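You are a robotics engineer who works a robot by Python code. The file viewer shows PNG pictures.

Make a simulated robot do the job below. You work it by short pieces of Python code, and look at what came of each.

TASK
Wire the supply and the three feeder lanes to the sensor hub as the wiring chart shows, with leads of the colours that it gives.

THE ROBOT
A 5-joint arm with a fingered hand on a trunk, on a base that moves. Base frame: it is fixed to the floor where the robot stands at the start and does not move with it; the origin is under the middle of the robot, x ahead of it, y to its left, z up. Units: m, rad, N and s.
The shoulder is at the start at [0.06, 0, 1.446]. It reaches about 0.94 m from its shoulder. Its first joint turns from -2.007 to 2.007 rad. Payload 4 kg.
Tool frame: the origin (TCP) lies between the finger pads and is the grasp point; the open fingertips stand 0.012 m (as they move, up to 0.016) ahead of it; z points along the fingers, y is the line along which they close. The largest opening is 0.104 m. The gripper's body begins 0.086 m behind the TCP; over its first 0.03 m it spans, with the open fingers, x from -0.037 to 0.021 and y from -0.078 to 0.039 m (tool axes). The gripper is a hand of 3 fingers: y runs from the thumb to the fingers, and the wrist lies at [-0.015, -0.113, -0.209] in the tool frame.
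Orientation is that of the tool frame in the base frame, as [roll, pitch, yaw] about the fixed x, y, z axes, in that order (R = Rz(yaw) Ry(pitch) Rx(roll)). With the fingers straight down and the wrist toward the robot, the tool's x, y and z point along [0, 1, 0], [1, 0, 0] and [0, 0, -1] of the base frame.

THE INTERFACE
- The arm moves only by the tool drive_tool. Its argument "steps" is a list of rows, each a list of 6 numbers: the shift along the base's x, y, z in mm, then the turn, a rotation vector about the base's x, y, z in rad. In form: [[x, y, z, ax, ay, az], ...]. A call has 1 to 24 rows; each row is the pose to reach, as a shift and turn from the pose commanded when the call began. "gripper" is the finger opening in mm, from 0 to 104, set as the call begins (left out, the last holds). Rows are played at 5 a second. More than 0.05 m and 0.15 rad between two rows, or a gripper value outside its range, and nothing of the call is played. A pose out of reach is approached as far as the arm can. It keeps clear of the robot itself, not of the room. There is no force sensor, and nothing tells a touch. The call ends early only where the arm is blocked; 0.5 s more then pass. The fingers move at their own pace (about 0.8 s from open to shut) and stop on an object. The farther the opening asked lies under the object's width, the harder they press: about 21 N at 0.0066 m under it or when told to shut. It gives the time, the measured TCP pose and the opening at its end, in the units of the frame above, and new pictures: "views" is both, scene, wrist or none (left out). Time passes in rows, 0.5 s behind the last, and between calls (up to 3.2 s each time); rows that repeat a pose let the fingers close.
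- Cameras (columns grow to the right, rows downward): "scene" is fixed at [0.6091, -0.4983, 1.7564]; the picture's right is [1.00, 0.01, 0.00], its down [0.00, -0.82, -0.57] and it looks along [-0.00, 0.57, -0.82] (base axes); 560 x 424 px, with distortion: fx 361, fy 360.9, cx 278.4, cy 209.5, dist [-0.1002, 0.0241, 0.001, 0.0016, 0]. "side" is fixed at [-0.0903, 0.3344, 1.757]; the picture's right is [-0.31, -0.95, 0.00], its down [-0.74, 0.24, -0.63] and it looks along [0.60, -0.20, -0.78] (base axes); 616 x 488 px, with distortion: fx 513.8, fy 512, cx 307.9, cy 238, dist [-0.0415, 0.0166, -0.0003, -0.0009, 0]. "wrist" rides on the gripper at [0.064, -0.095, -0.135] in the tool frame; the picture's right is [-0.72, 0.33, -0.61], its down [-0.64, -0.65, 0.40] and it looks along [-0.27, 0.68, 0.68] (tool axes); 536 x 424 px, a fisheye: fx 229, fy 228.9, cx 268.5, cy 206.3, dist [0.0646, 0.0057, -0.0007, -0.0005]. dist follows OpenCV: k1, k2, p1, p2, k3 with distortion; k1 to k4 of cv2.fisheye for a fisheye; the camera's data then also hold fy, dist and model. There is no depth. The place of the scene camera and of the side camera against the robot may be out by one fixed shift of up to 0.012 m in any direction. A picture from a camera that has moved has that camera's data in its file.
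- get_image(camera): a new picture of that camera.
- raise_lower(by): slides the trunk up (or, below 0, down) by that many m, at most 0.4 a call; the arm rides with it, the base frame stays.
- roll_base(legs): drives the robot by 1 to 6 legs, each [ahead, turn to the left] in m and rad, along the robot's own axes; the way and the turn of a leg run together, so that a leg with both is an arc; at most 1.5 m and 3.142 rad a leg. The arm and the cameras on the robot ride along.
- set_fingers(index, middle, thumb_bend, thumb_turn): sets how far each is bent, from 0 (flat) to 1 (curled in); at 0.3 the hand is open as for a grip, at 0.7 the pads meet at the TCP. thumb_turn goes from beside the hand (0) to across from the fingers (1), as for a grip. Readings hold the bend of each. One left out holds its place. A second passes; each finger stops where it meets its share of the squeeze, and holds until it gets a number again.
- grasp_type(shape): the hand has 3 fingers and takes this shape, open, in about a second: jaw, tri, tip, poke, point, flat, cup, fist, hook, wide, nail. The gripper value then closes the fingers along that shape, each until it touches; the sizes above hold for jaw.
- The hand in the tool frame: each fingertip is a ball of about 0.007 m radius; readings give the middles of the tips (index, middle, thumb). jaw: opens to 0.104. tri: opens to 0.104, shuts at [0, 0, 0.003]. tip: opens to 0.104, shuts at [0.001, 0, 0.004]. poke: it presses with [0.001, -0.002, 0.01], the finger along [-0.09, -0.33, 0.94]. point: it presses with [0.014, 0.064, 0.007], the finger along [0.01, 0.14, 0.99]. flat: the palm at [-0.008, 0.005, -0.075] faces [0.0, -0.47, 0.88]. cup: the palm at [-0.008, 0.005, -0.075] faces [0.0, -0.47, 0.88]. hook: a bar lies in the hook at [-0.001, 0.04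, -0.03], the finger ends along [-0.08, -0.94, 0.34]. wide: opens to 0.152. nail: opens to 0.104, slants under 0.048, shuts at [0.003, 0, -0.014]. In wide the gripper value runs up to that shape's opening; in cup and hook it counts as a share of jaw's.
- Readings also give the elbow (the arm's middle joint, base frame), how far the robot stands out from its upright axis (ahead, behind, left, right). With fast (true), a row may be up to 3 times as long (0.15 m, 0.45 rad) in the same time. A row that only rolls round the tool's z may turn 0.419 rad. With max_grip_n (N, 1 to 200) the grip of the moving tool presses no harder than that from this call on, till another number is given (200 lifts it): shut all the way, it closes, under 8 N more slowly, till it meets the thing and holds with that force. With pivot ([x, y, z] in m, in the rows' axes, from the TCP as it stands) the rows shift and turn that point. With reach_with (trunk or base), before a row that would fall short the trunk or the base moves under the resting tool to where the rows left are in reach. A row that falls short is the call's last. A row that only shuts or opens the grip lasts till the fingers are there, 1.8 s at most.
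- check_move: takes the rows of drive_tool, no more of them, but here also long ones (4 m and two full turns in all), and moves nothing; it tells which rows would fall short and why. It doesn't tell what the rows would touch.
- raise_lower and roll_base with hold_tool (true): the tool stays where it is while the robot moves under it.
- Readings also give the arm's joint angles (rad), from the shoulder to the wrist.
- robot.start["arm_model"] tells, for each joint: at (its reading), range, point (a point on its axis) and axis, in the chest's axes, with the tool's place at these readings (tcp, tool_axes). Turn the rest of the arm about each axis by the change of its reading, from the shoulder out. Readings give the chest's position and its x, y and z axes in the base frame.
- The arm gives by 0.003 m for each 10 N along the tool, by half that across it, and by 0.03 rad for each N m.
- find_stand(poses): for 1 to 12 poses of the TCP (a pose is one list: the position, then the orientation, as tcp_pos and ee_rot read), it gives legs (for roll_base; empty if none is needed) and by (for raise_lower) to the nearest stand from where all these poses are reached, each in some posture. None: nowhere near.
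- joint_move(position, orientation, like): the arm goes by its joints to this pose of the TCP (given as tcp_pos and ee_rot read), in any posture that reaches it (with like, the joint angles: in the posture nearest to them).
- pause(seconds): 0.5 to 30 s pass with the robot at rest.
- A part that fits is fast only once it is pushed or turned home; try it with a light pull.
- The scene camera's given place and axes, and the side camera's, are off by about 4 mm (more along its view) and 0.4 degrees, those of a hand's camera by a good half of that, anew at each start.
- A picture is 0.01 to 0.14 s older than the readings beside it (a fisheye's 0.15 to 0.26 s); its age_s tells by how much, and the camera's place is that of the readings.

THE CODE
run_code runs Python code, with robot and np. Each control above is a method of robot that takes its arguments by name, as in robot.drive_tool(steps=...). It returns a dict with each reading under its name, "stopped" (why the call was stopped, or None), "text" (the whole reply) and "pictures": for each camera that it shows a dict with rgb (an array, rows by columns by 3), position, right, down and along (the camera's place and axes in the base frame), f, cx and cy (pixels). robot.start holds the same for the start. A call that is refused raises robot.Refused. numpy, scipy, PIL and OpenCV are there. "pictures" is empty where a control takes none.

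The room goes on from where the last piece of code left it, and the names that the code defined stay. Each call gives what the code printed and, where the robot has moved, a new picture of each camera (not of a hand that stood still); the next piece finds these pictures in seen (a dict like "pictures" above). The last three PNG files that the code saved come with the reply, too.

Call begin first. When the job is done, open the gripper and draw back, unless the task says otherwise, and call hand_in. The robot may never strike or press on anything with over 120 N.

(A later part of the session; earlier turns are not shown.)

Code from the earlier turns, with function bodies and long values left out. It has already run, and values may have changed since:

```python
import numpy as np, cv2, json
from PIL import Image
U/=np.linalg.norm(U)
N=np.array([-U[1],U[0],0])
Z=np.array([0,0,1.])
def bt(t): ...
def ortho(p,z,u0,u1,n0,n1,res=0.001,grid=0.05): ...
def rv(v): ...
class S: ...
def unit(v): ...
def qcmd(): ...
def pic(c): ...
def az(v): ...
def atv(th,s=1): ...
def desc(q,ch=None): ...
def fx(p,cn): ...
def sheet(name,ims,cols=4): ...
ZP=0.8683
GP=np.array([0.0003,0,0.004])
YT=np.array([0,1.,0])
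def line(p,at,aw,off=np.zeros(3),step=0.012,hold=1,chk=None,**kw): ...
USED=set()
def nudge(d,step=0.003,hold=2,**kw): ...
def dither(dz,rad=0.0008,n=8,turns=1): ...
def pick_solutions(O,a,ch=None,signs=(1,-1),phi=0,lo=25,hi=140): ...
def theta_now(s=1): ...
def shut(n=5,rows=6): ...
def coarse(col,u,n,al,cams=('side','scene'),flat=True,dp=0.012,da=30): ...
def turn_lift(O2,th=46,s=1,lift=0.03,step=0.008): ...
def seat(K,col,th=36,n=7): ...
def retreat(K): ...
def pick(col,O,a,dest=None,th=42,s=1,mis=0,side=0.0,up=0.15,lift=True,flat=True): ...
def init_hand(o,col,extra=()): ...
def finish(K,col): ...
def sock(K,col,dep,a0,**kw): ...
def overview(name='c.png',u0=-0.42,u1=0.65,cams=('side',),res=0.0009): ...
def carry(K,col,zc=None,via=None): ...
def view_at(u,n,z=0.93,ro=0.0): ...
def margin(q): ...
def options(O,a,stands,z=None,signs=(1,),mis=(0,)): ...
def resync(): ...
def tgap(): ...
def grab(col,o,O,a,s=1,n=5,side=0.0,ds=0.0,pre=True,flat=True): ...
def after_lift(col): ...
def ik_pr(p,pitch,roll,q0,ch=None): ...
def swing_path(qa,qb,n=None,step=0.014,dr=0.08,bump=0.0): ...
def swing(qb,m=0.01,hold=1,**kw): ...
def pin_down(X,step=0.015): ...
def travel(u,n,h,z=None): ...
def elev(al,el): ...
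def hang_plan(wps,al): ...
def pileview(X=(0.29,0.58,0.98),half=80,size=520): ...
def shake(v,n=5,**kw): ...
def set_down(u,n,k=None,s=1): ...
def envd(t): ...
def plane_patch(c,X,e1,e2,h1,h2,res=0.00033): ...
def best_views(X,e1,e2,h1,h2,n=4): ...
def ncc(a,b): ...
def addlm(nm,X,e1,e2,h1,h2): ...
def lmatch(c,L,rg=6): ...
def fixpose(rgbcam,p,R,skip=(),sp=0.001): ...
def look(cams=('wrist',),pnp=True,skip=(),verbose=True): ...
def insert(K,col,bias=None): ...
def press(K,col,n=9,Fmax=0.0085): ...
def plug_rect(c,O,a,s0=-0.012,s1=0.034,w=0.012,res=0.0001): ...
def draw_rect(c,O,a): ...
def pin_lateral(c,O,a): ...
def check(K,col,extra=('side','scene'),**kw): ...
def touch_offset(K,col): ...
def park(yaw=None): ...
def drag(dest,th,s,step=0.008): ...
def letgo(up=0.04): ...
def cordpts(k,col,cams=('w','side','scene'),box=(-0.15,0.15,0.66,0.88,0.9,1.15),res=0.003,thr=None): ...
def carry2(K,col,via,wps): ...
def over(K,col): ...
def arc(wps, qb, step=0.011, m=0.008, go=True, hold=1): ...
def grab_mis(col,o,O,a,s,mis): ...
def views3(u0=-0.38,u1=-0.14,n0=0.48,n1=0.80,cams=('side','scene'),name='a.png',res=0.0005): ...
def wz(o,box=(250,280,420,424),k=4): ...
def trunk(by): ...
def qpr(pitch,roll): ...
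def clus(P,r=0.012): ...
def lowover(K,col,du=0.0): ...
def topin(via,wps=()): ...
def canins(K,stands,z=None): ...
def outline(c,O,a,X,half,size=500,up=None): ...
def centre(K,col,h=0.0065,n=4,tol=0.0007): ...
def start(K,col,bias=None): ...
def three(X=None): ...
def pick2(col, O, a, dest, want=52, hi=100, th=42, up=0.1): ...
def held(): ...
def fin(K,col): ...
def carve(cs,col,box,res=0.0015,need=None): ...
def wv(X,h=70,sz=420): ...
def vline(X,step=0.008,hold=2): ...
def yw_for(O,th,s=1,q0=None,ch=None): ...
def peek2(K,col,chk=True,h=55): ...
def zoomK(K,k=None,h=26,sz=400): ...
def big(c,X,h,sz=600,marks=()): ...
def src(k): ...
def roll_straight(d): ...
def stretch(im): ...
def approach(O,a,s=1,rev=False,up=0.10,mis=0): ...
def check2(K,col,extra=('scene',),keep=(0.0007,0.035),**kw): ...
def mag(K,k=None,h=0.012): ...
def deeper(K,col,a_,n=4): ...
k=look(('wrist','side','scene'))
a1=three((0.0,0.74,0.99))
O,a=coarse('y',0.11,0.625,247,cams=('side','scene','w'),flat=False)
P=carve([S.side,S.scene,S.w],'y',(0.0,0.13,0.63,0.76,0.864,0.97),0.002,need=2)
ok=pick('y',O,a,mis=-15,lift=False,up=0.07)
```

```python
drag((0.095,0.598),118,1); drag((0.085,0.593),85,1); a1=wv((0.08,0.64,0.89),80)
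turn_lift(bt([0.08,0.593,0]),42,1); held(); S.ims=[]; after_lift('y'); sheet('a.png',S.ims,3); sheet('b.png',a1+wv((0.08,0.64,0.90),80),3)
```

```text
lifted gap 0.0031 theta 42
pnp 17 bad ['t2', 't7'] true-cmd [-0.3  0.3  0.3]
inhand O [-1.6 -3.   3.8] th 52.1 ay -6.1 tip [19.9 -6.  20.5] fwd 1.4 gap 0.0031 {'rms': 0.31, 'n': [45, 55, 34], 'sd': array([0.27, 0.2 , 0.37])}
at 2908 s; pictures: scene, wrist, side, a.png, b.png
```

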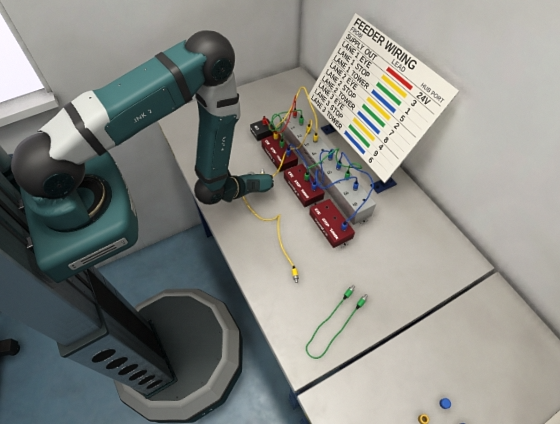

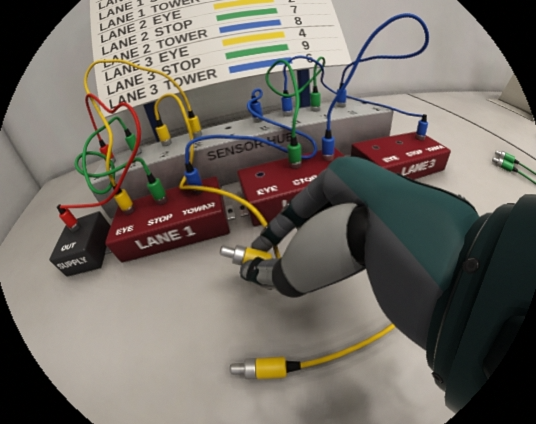

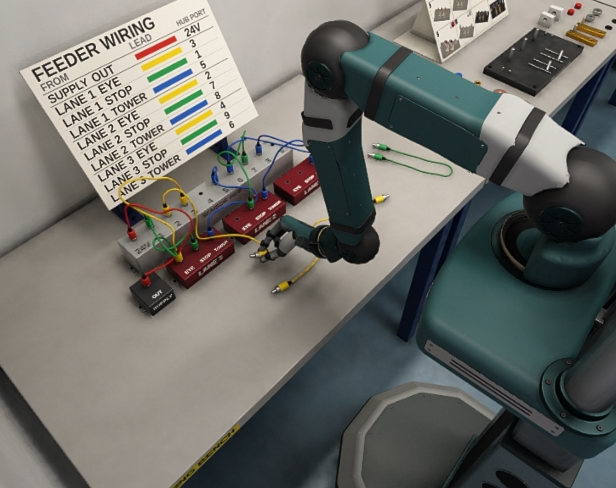

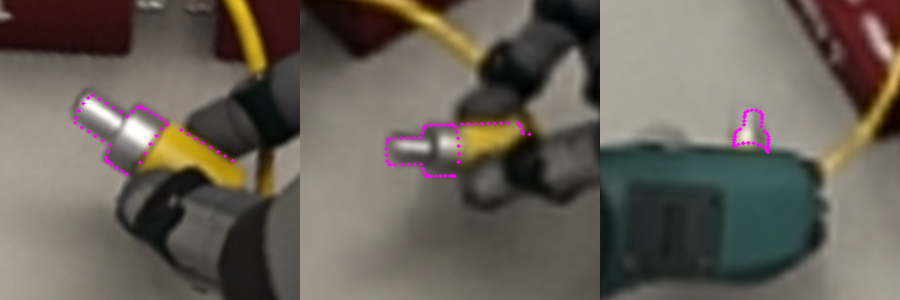

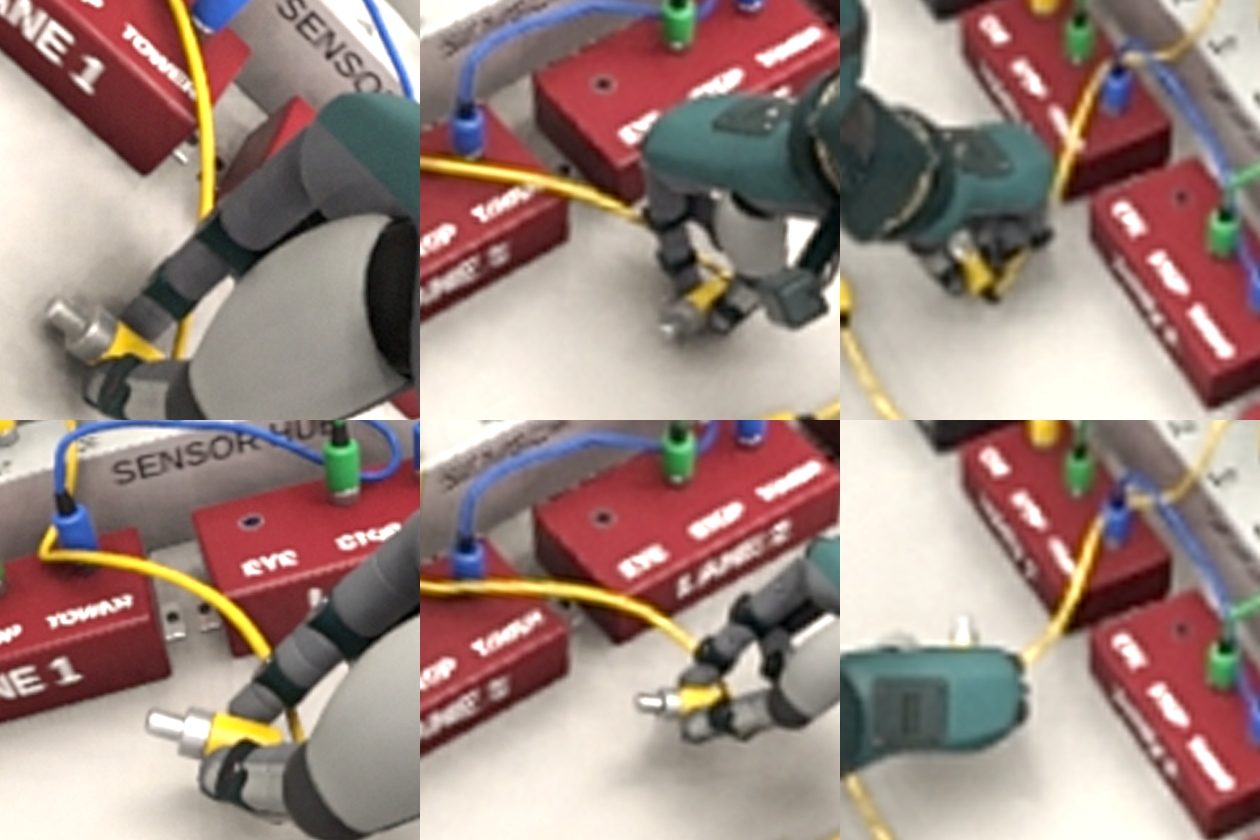

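```python
K='2E'; S.K=K; topin((0.09,0.625,0.94),[(0.105,0.635,0.92)]); lowover(K,'y'); sheet('b.png',three((0.09,0.70,0.95)),3); sheet('c.png',mag(K,S.k),4)
```

```text
q=[-0.21  1.05  2.23 -1.28 -1.05] psi=106 zaz=65 yaz=150 clr=(0.0809, 'lanes', 2)
pnp 12 bad [] true-cmd [0.7 1.1 0.2]
inhand O [-1.2 -3.7  3.1] th 55.9 ay -5.8 tip [21.4 -6.5 18.4] fwd 0.5 gap 0.0031 {'rms': 0.31, 'n': [33, 1, 37], 'sd': array([0.26, 0.18, 0.13])}
  lat -0.3 q 1.38 tip-socket [ -0.4 -51.3  10.3] axis [-0.043 -0.048 -0.998]
pnp 10 bad [] true-cmd [0.7 0.3 0. ]
inhand O [-1.5 -3.6  3. ] th 57.7 ay -4.3 tip [21.6 -5.7 17.5] fwd 0.5 gap 0.0027 {'rms': 0.28, 'n': [31, 11, 38], 'sd': array([0.22, 0.15, 0.12])}
  lat -0.3 q 1.63 tip-socket [-1.  -1.   6.6] axis [-0.035 -0.011 -0.999]
at 2922 s; pictures: scene, wrist, side, a.png, b.png, c.png
```

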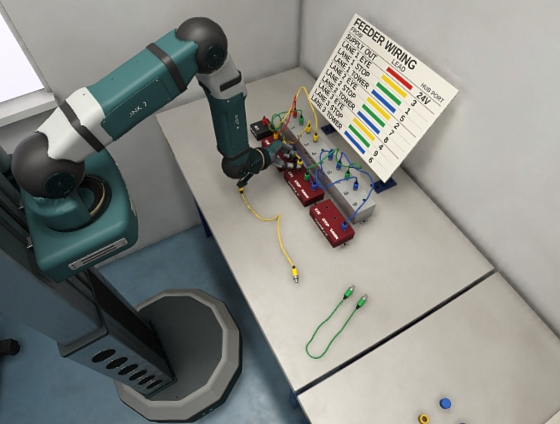

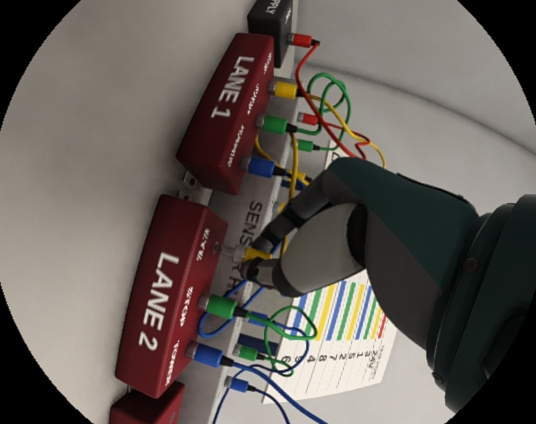

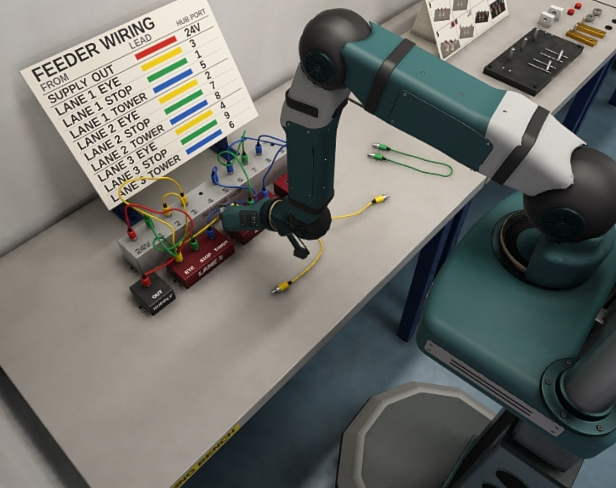

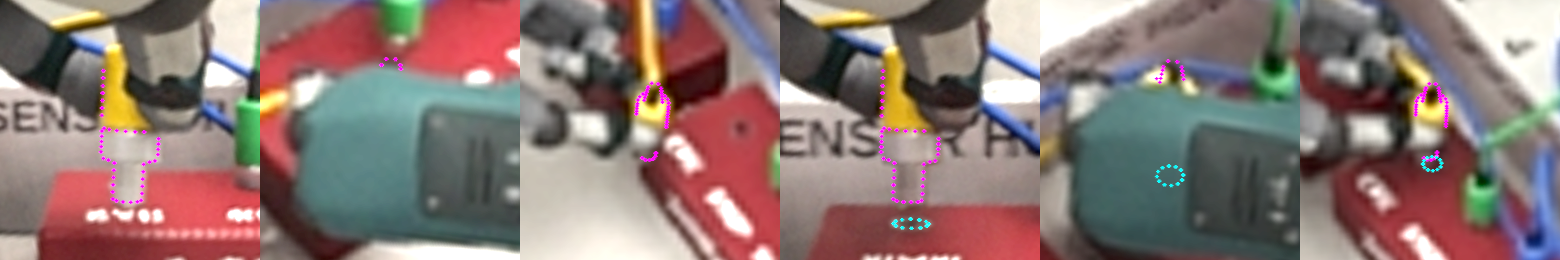

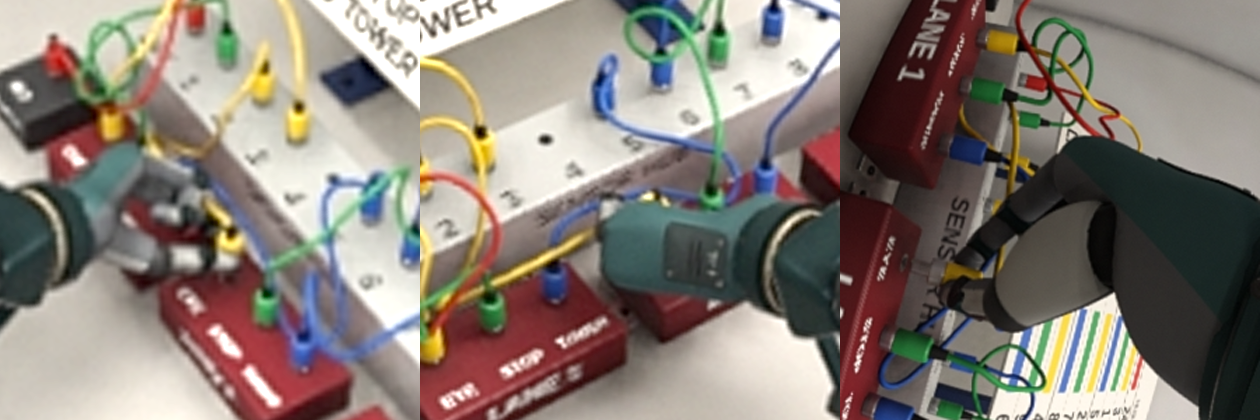

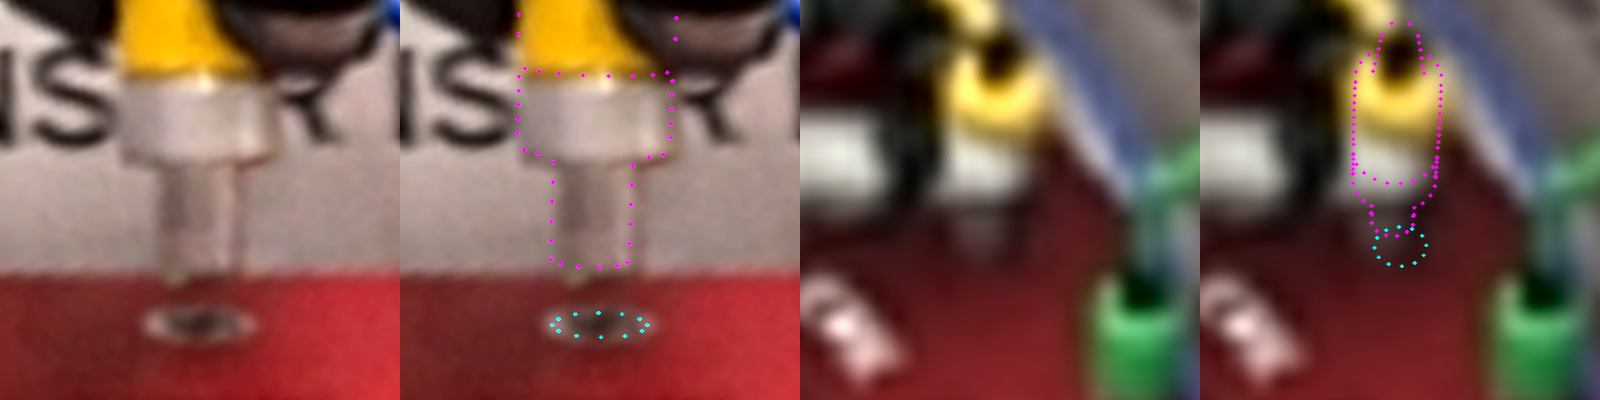

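```python
nudge(U*0.0001+N*0.0014-Z*0.0035,hold=3); k=check2(K,'y'); sheet('a.png',mag(K,k,0.011),4); print(desc(qcmd()))
```

```text
pnp 10 bad [] true-cmd [0.3 0.4 0.7]
inhand O [-1.5 -3.7  3.1] th 58.5 ay -4.1 tip [21.8 -5.6 17.4] fwd 0.5 gap 0.0027 {'rms': 0.26, 'n': [33, 32], 'sd': array([0.23, 0.16, 0.12])}
  tip-socket [-1.1  0.3  3.8] axis [-0.036 -0.02  -0.999]
q=[-0.14  1.21  1.93 -1.17 -1.11] psi=102 zaz=61 yaz=148 clr=(0.0184, 'plugs', 4)
at 2924 s; pictures: scene, wrist, side, a.png
```

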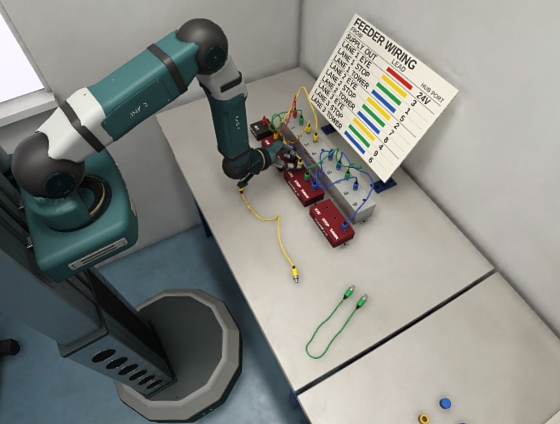

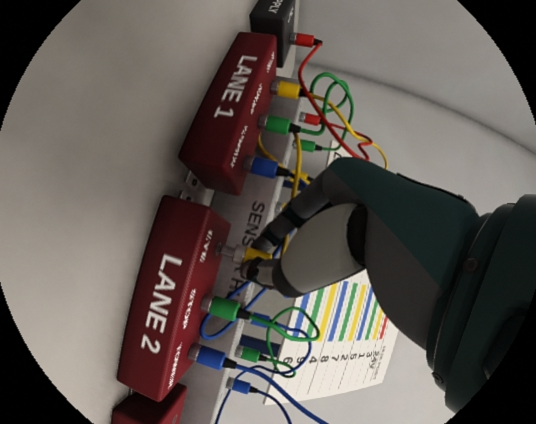

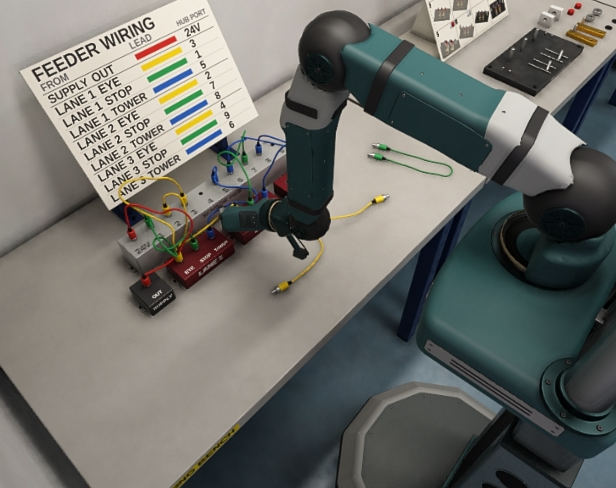

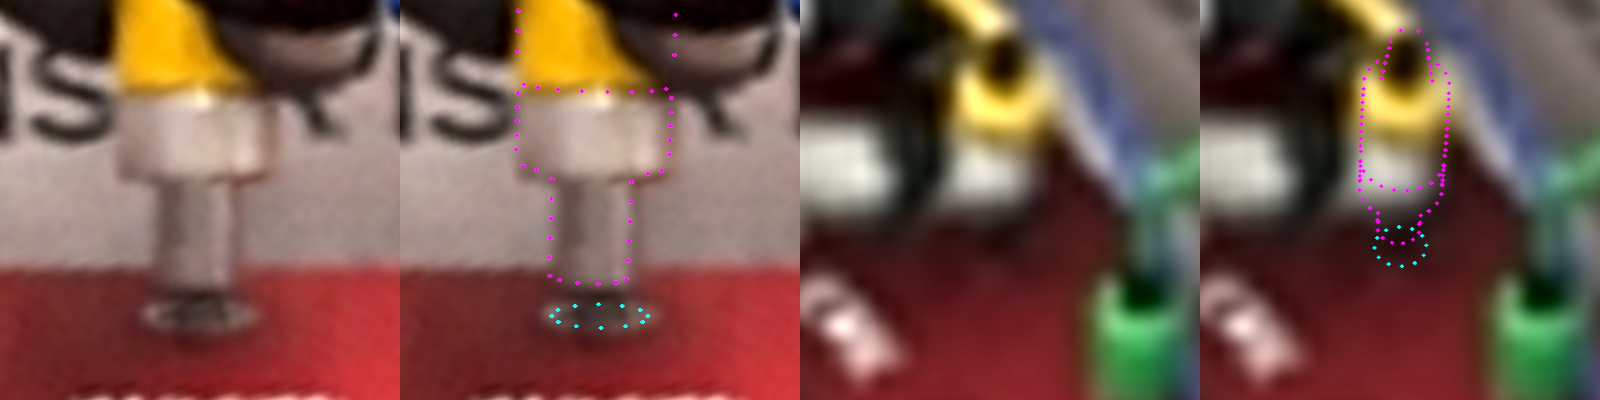

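```python
nudge(U*0.0003+N*0.0003-Z*0.002,hold=1); S.loaded=True; S.e0=S.e.copy()
dither(0.0016,0.0011); dither(0.002,0.0009); S.ims=[]; a_,al,fw=sock(K,'y',0.0015,-Z); sheet('b.png',mag(K,S.k,0.011),4)
if S.dep>0.001: a_=deeper(K,'y',a_)
```

```text
dep -0.6 lean 1,1 give 1.8 pnp 10 al -2.7 fw 0.1 gap 3
at 2929 s; pictures: scene, wrist, side, b.png
```

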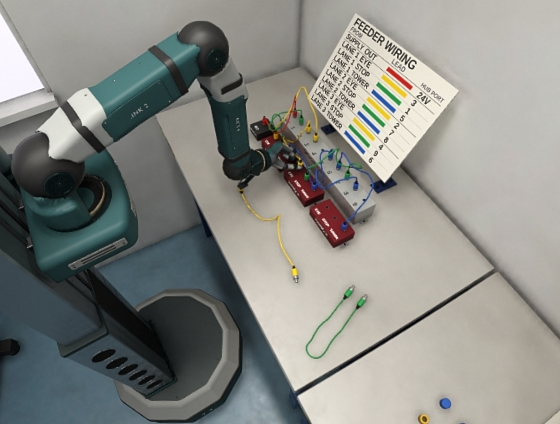

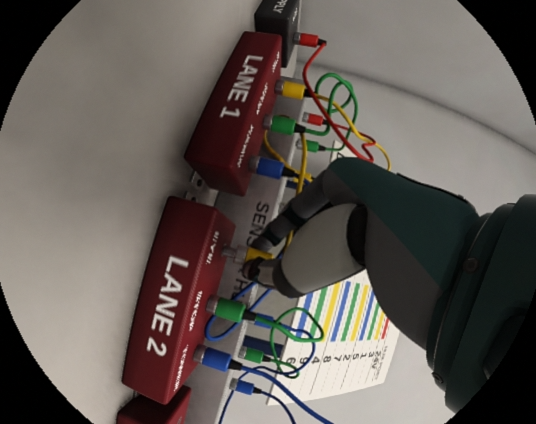

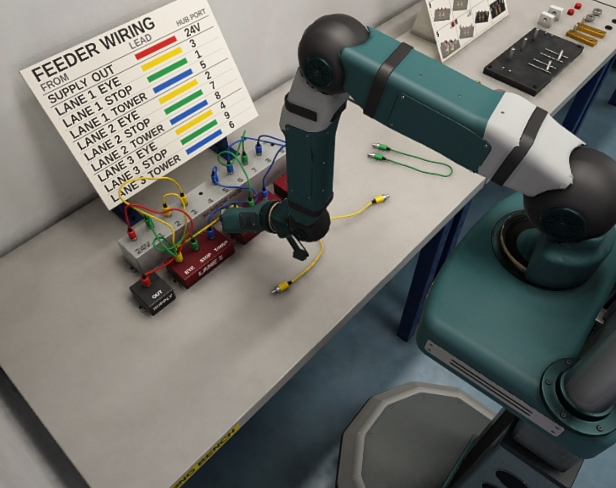

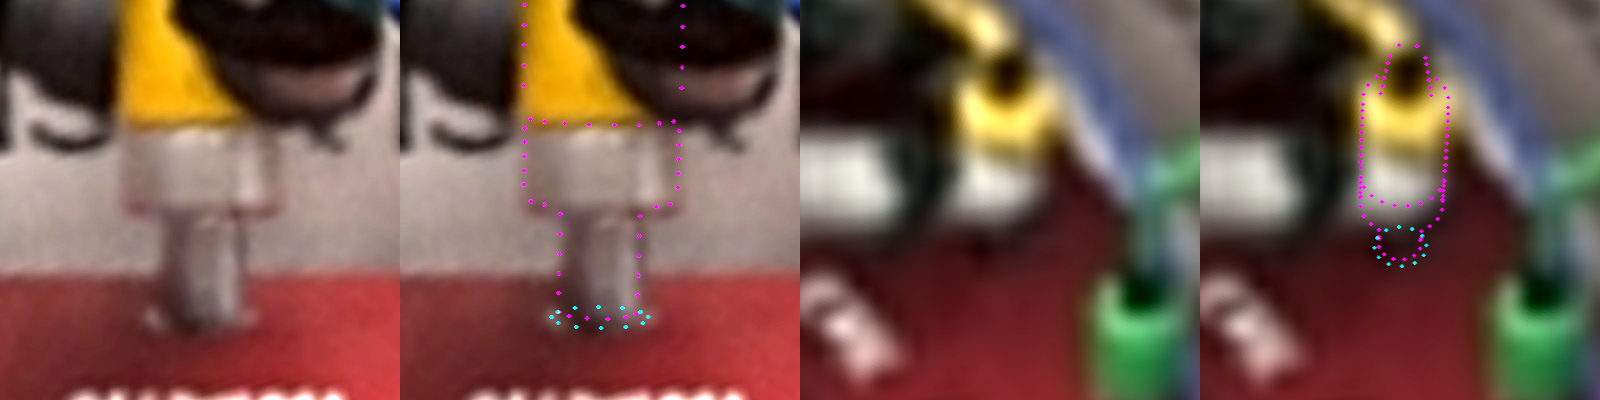

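```python
def retry(K,col,du,dn):
    nudge(Z*0.0045,hold=1); nudge(U*du+N*dn,hold=2); nudge(-Z*0.0009,hold=0)
    dither(0.0016,0.0011); dither(0.002,0.0009); S.ims=[]; a_,al,fw=sock(K,col,0.001,-Z); sheet('b.png',mag(K,S.k,0.011),4); return a_
a_=retry(K,'y',-0.0008,0.0016)
if S.dep>0.001: a_=deeper(K,'y',a_)
```

```text
dep 0.6 lean 1,2 give 1.3 pnp 10 al -1.9 fw -1.6 gap 2
at 2936 s; pictures: scene, wrist, side, b.png
```

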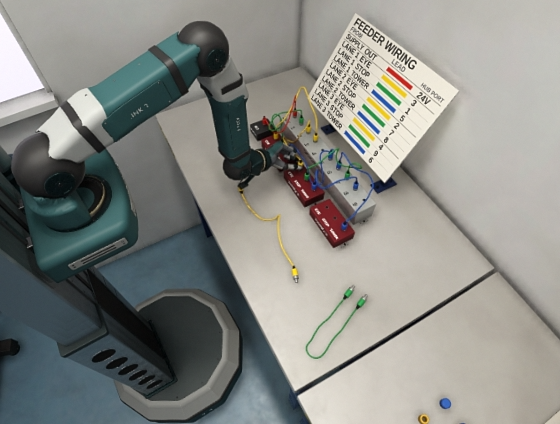

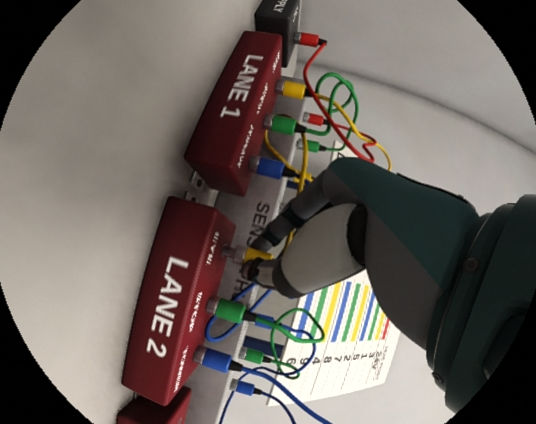

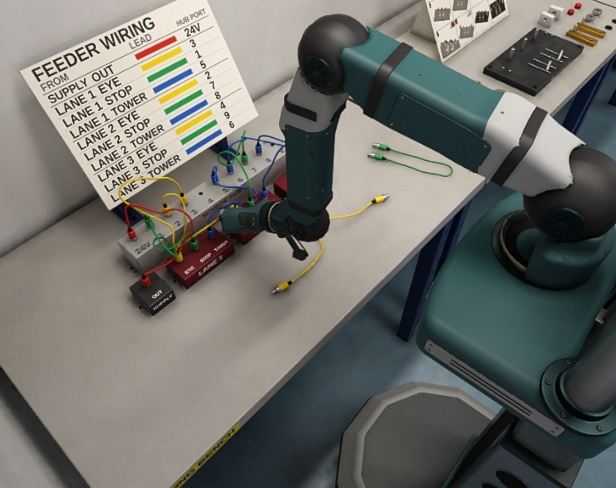

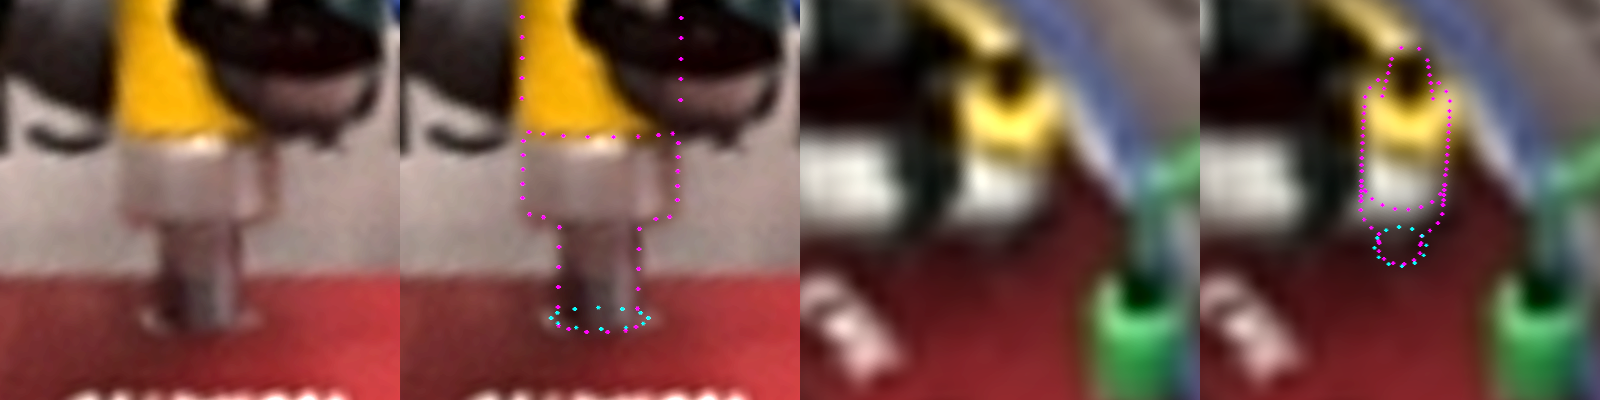

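```python
a_=deeper(K,'y',a_,n=4)
```

```text
dep 2.1 lean -1,5 give 0.9 pnp 10 al -2.0 fw -1.5 gap 1
 dep 3.6 lean -3,3 give 1.2 pnp 10 al -2.7 fw -0.7 gap 1
 dep 4.5 lean -2,0 give 1.8 pnp 10 al -2.9 fw -0.5 gap 1
at 2945 s; pictures: scene, wrist, side, a.png
```

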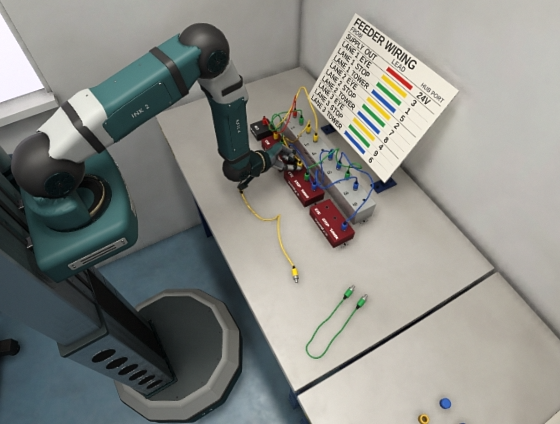

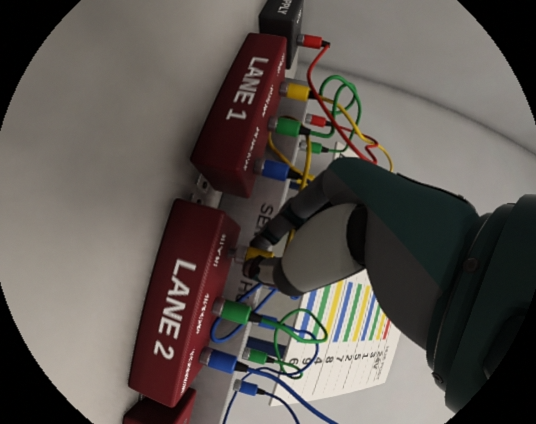

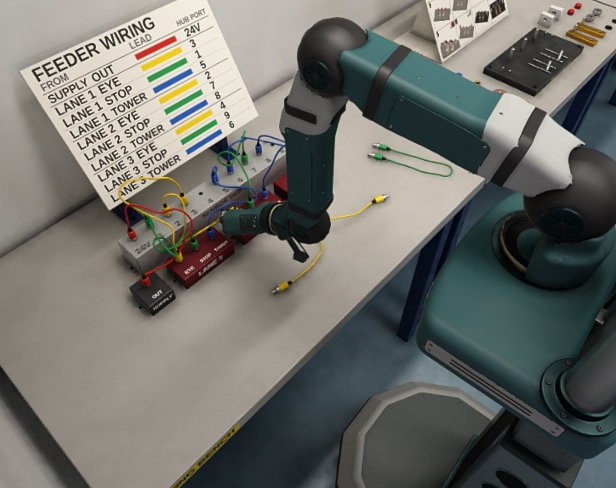

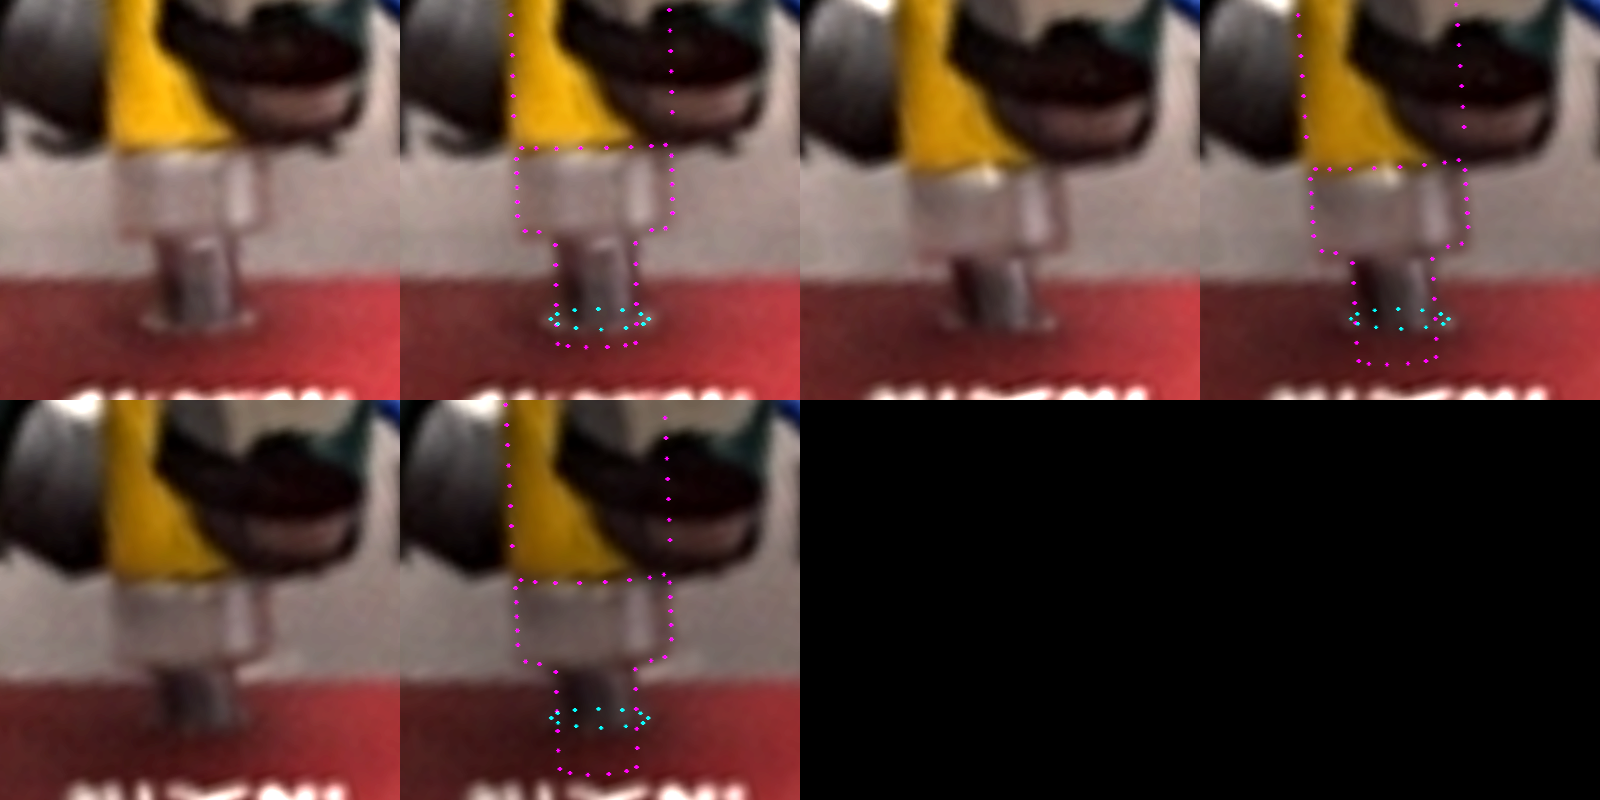

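```python
S.loaded=False; ok=fin(K,'y'); sheet('a.png',three((0.09,0.70,0.95)),3)
```

```text
dep 3.9 lean -7,2 give 0.0 pnp 12 al 17.6 fw -3.2 gap 26
 dep 3.1 lean -5,0 give -0.0 pnp 11 al 2.1 fw -0.3 gap 26
shut gap 0.0069
 dep 3.3 lean -4,-0 give -0.2 pnp 11 al 1.8 fw -0.9 gap 7
 dep 3.8 lean -2,2 give 1.1 pnp 11 al 1.6 fw -0.4 gap 7
 dep 4.1 lean -2,-0 give 2.5 pnp 11 al 1.1 fw -0.5 gap 7
 dep 5.3 lean -0,1 give 3.2 pnp 11 al 0.8 fw -0.8 gap 7
 dep 6.6 lean -1,2 give 3.9 pnp 11 al 0.9 fw -0.2 gap 7
 dep 8.8 lean -0,-1 give 3.2 pnp 11 al 0.3 fw -0.6 gap 7
 dep 10.1 lean 0,1 give 4.0 pnp 11 al 0.5 fw -0.4 gap 7
 dep 10.2 lean 1,1 give 5.5 pnp 11 al 0.0 fw -0.3 gap 7
 dep 10.1 lean -1,-0 give -0.6 pnp 12 al 23.4 fw -1.3 gap 27
SEATED 2E
at 2980 s; pictures: scene, wrist, side, b.png, a.png
```

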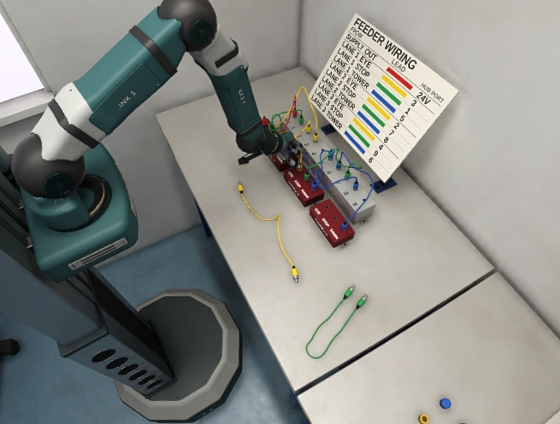

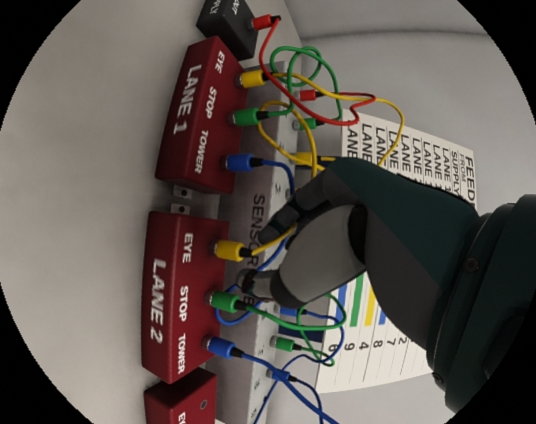

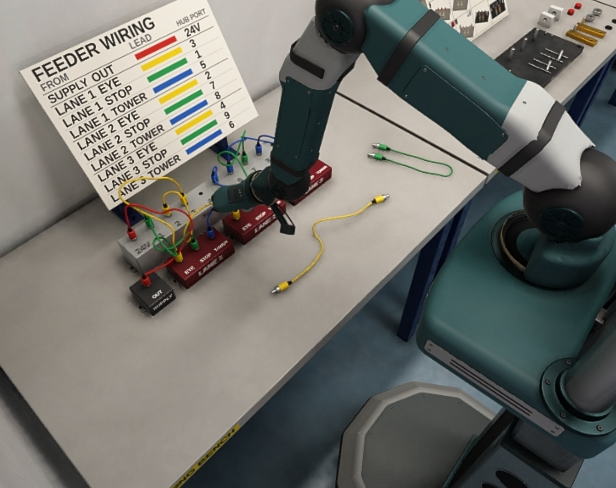

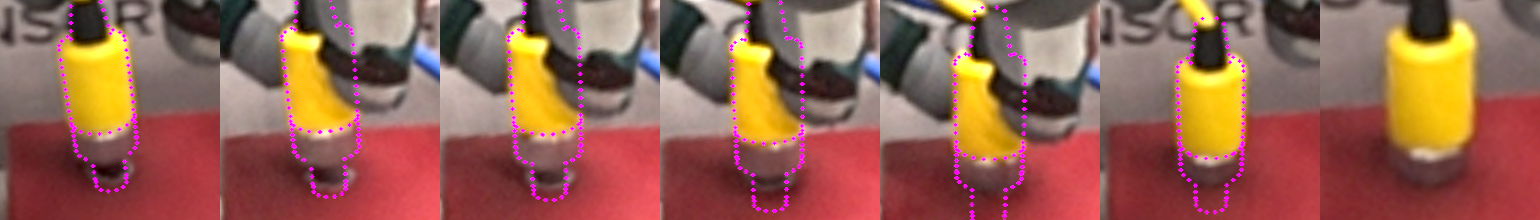

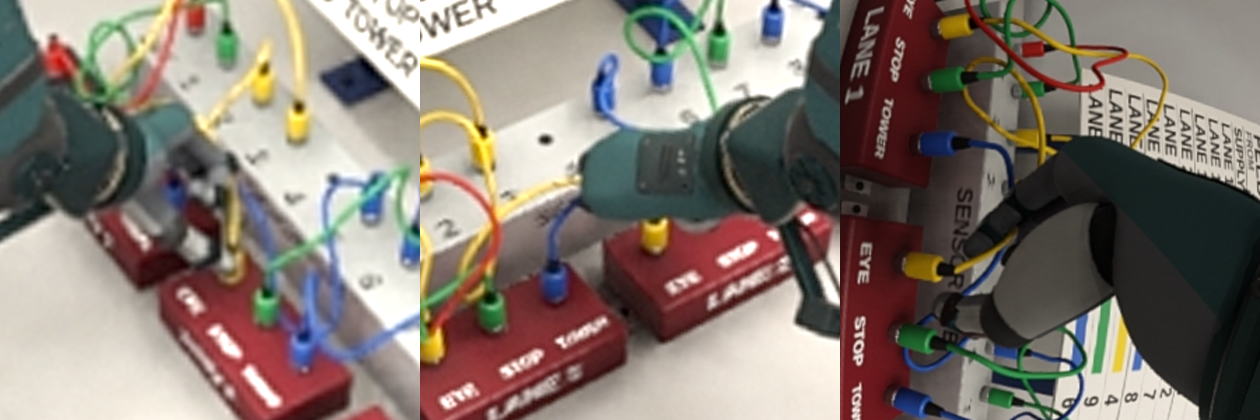

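```python
USED.add('2E'); nudge(Z*0.003-unit(S.Rc[:,2]*[1,1,0])*0.02-N*0.015,step=0.007,hold=0); nudge(-N*0.06,step=0.01,hold=1)
a1=three((0.07,0.70,0.96)); S.K=None; nudge(Z*0.08-N*0.02,step=0.02,hold=0); park(0.5); overview(cams=('side',),u0=-0.2); sheet('a.png',a1,3)
sheet('b.png',pileview((0.08,0.75,0.97),70,600),2)
```

```text
at 2988 s; pictures: scene, wrist, side, c.png, a.png, b.png
```

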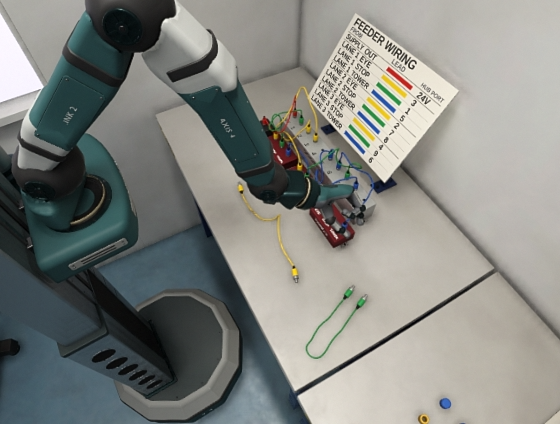

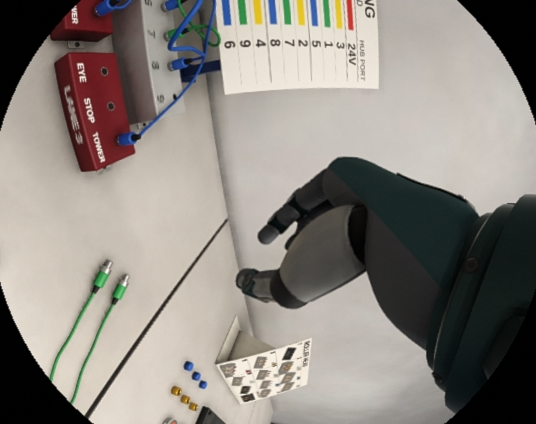

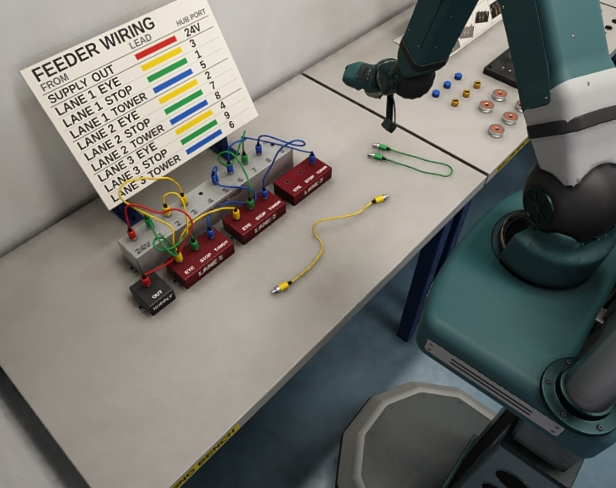

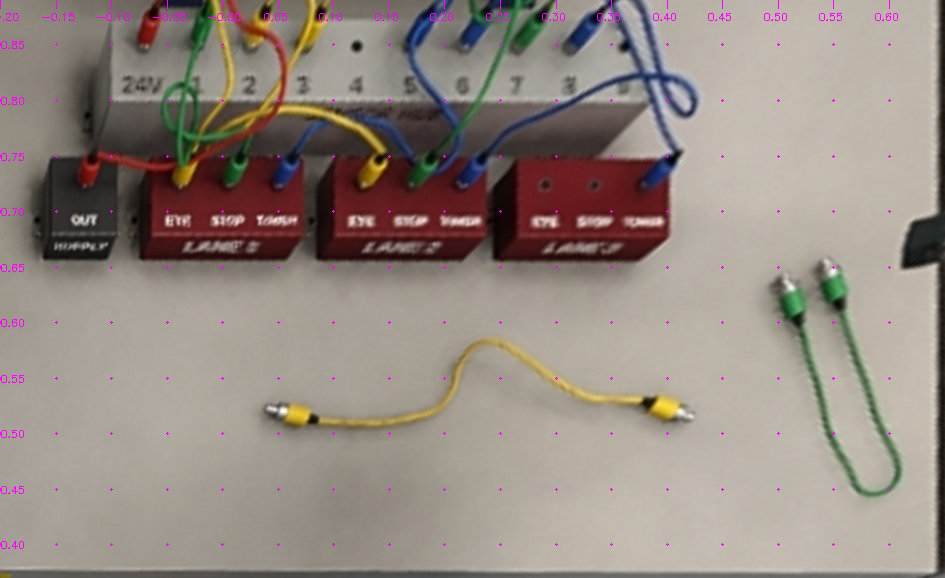

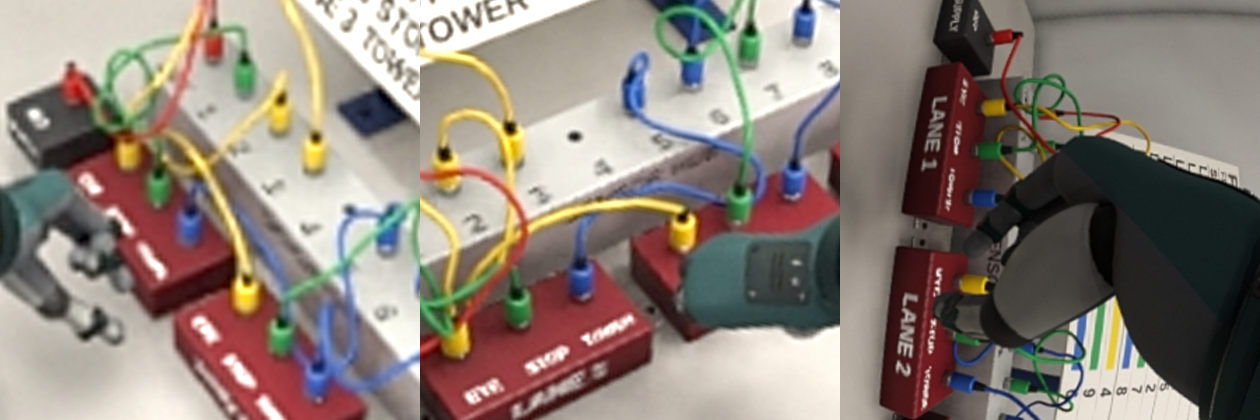

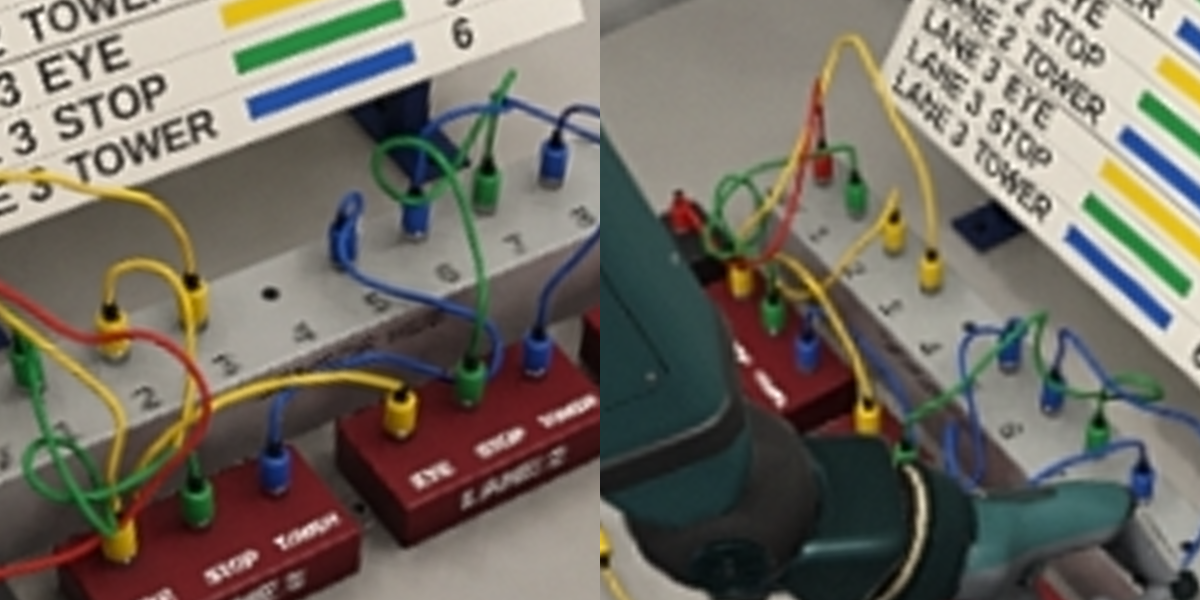

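```python
O,a=coarse('y',0.398,0.523,345,cams=('side','scene'))
for m in (0,8,15):
    for s,th,q,yw in pick_solutions(O,rv(Z*np.radians(m))@a,signs=(1,)): print(m,round(th),desc(q),round(margin(q),2))
swing(np.array([0.55,0.6,2.3,-0.6,0.0]),step=0.025,dr=0.08,m=0.03,hold=0)
ok=pick('y',O,a,lift=False,up=0.08); print(ok,tgap(),theta_now(1),desc(qcmd()))
```

```text
coarse [0.3964 0.5243 0.8682] az 343 a_z 0.00 score 11.6 {'rms': 0.29, 'n': [69, 81], 'sd': array([0.16, 0.18, 0.21])}
0 97 q=[0.52 1.31 1.29 1.19 2.95] psi=64 zaz=163 yaz=-107 clr=(0.0191, 'table', 2) 0.05
8 104 q=[0.53 1.33 1.26 1.24 2.75] psi=63 zaz=171 yaz=-99 clr=(0.0186, 'table', 2) 0.25
15 111 q=[0.55 1.37 1.19 1.31 2.57] psi=62 zaz=178 yaz=-92 clr=(0.0178, 'table', 2) 0.43
  sol 97 q=[0.52 1.31 1.29 1.19 2.95] psi=64 zaz=163 yaz=-107 clr=(0.0191, 'table', 2)
Traceback (most recent call last):
  File "code271", line 5, in <module>
    ok=pick('y',O,a,lift=False,up=0.08); print(ok,tgap(),theta_now(1),desc(qcmd()))
  File "code52", line 13, in pick
    ah=approach(O,a,s,mis=mis,up=up); o=hover(O,ah,s,up=0.03); O,a,c=table_plug(o,col,O,a,flat=flat,dp=0.012,da=25)
  File "code242", line 4, in approach
    qm,e=ik(O+Z*up-ah*0.02*s,YT,yw,q,None,GP); assert e<1e-3,e
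                                                      ^^^^^^
AssertionError: 0.00214196568838228
at 2991 s; pictures: scene, wrist, side
```

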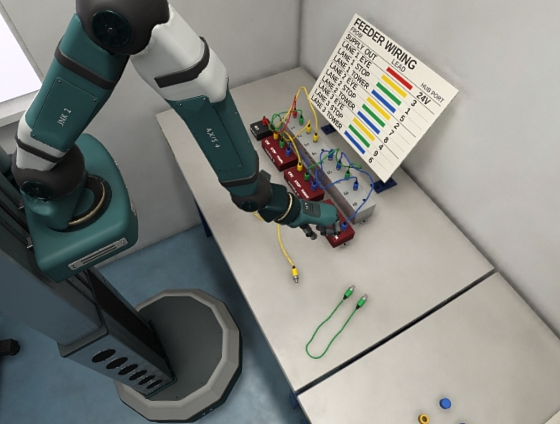

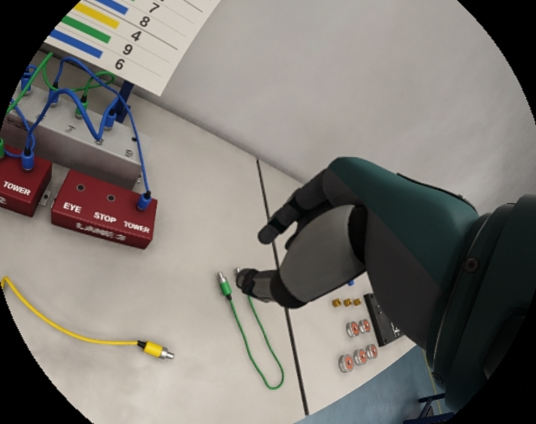

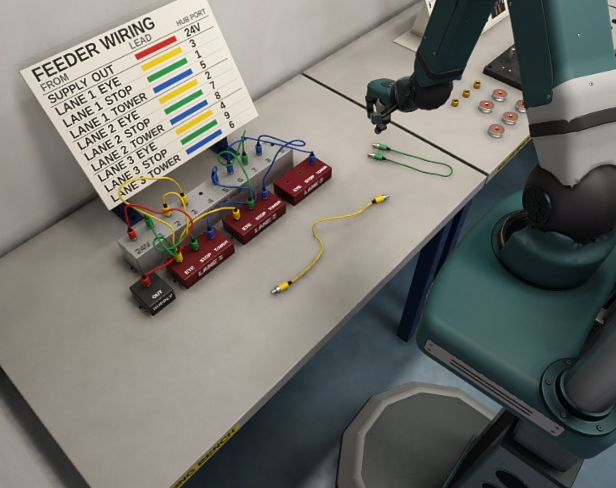

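```python
ok=pick('y',O,a,lift=False,up=0.08,mis=12); print(ok,tgap(),theta_now(1),desc(qcmd()))
if ok:
    shut(8,3); yw=unit(np.r_[S.Rc[:2,1],0]); G=S.G.copy(); th=theta_now(1)
    line(G+Z*0.008,YT,yw,GP,0.005,hold=0); line(G+Z*0.03,YT,yw,GP,0.008,hold=1); held()
    S.at=atv(th,1); S.Ot=np.array([-0.0005,-0.002,0.005]); after_lift('y'); sheet('a.png',S.ims,5)
```

```text
sol 108 q=[0.54 1.35 1.22 1.28 2.65] psi=62 zaz=175 yaz=-95 clr=(0.0182, 'table', 2)
plug [0.3957 0.5256 0.8683] az 339.5 a_z -0.000 score 10.7 {'rms': 0.29, 'n': [74], 'sd': array([0.11, 0.09, 0.1 ])}
shut gap 0.0085
True 0.010599999999999997 104.47519044727476 q=[0.53 1.34 1.24 1.25 2.74] psi=63 zaz=172 yaz=-98 clr=(0.0165, 'table', 2)
shut gap 0.0082
inhand O [2.3 1.  5.9] th 105.6 ay 3.4 tip [28.6  2.6 -1.4] fwd 2.6 gap 0.0072 {'rms': 0.29, 'n': [56, 30, 32], 'sd': array([0.19, 0.19, 0.19])}
at 3012 s; pictures: scene, wrist, side, a.png
```

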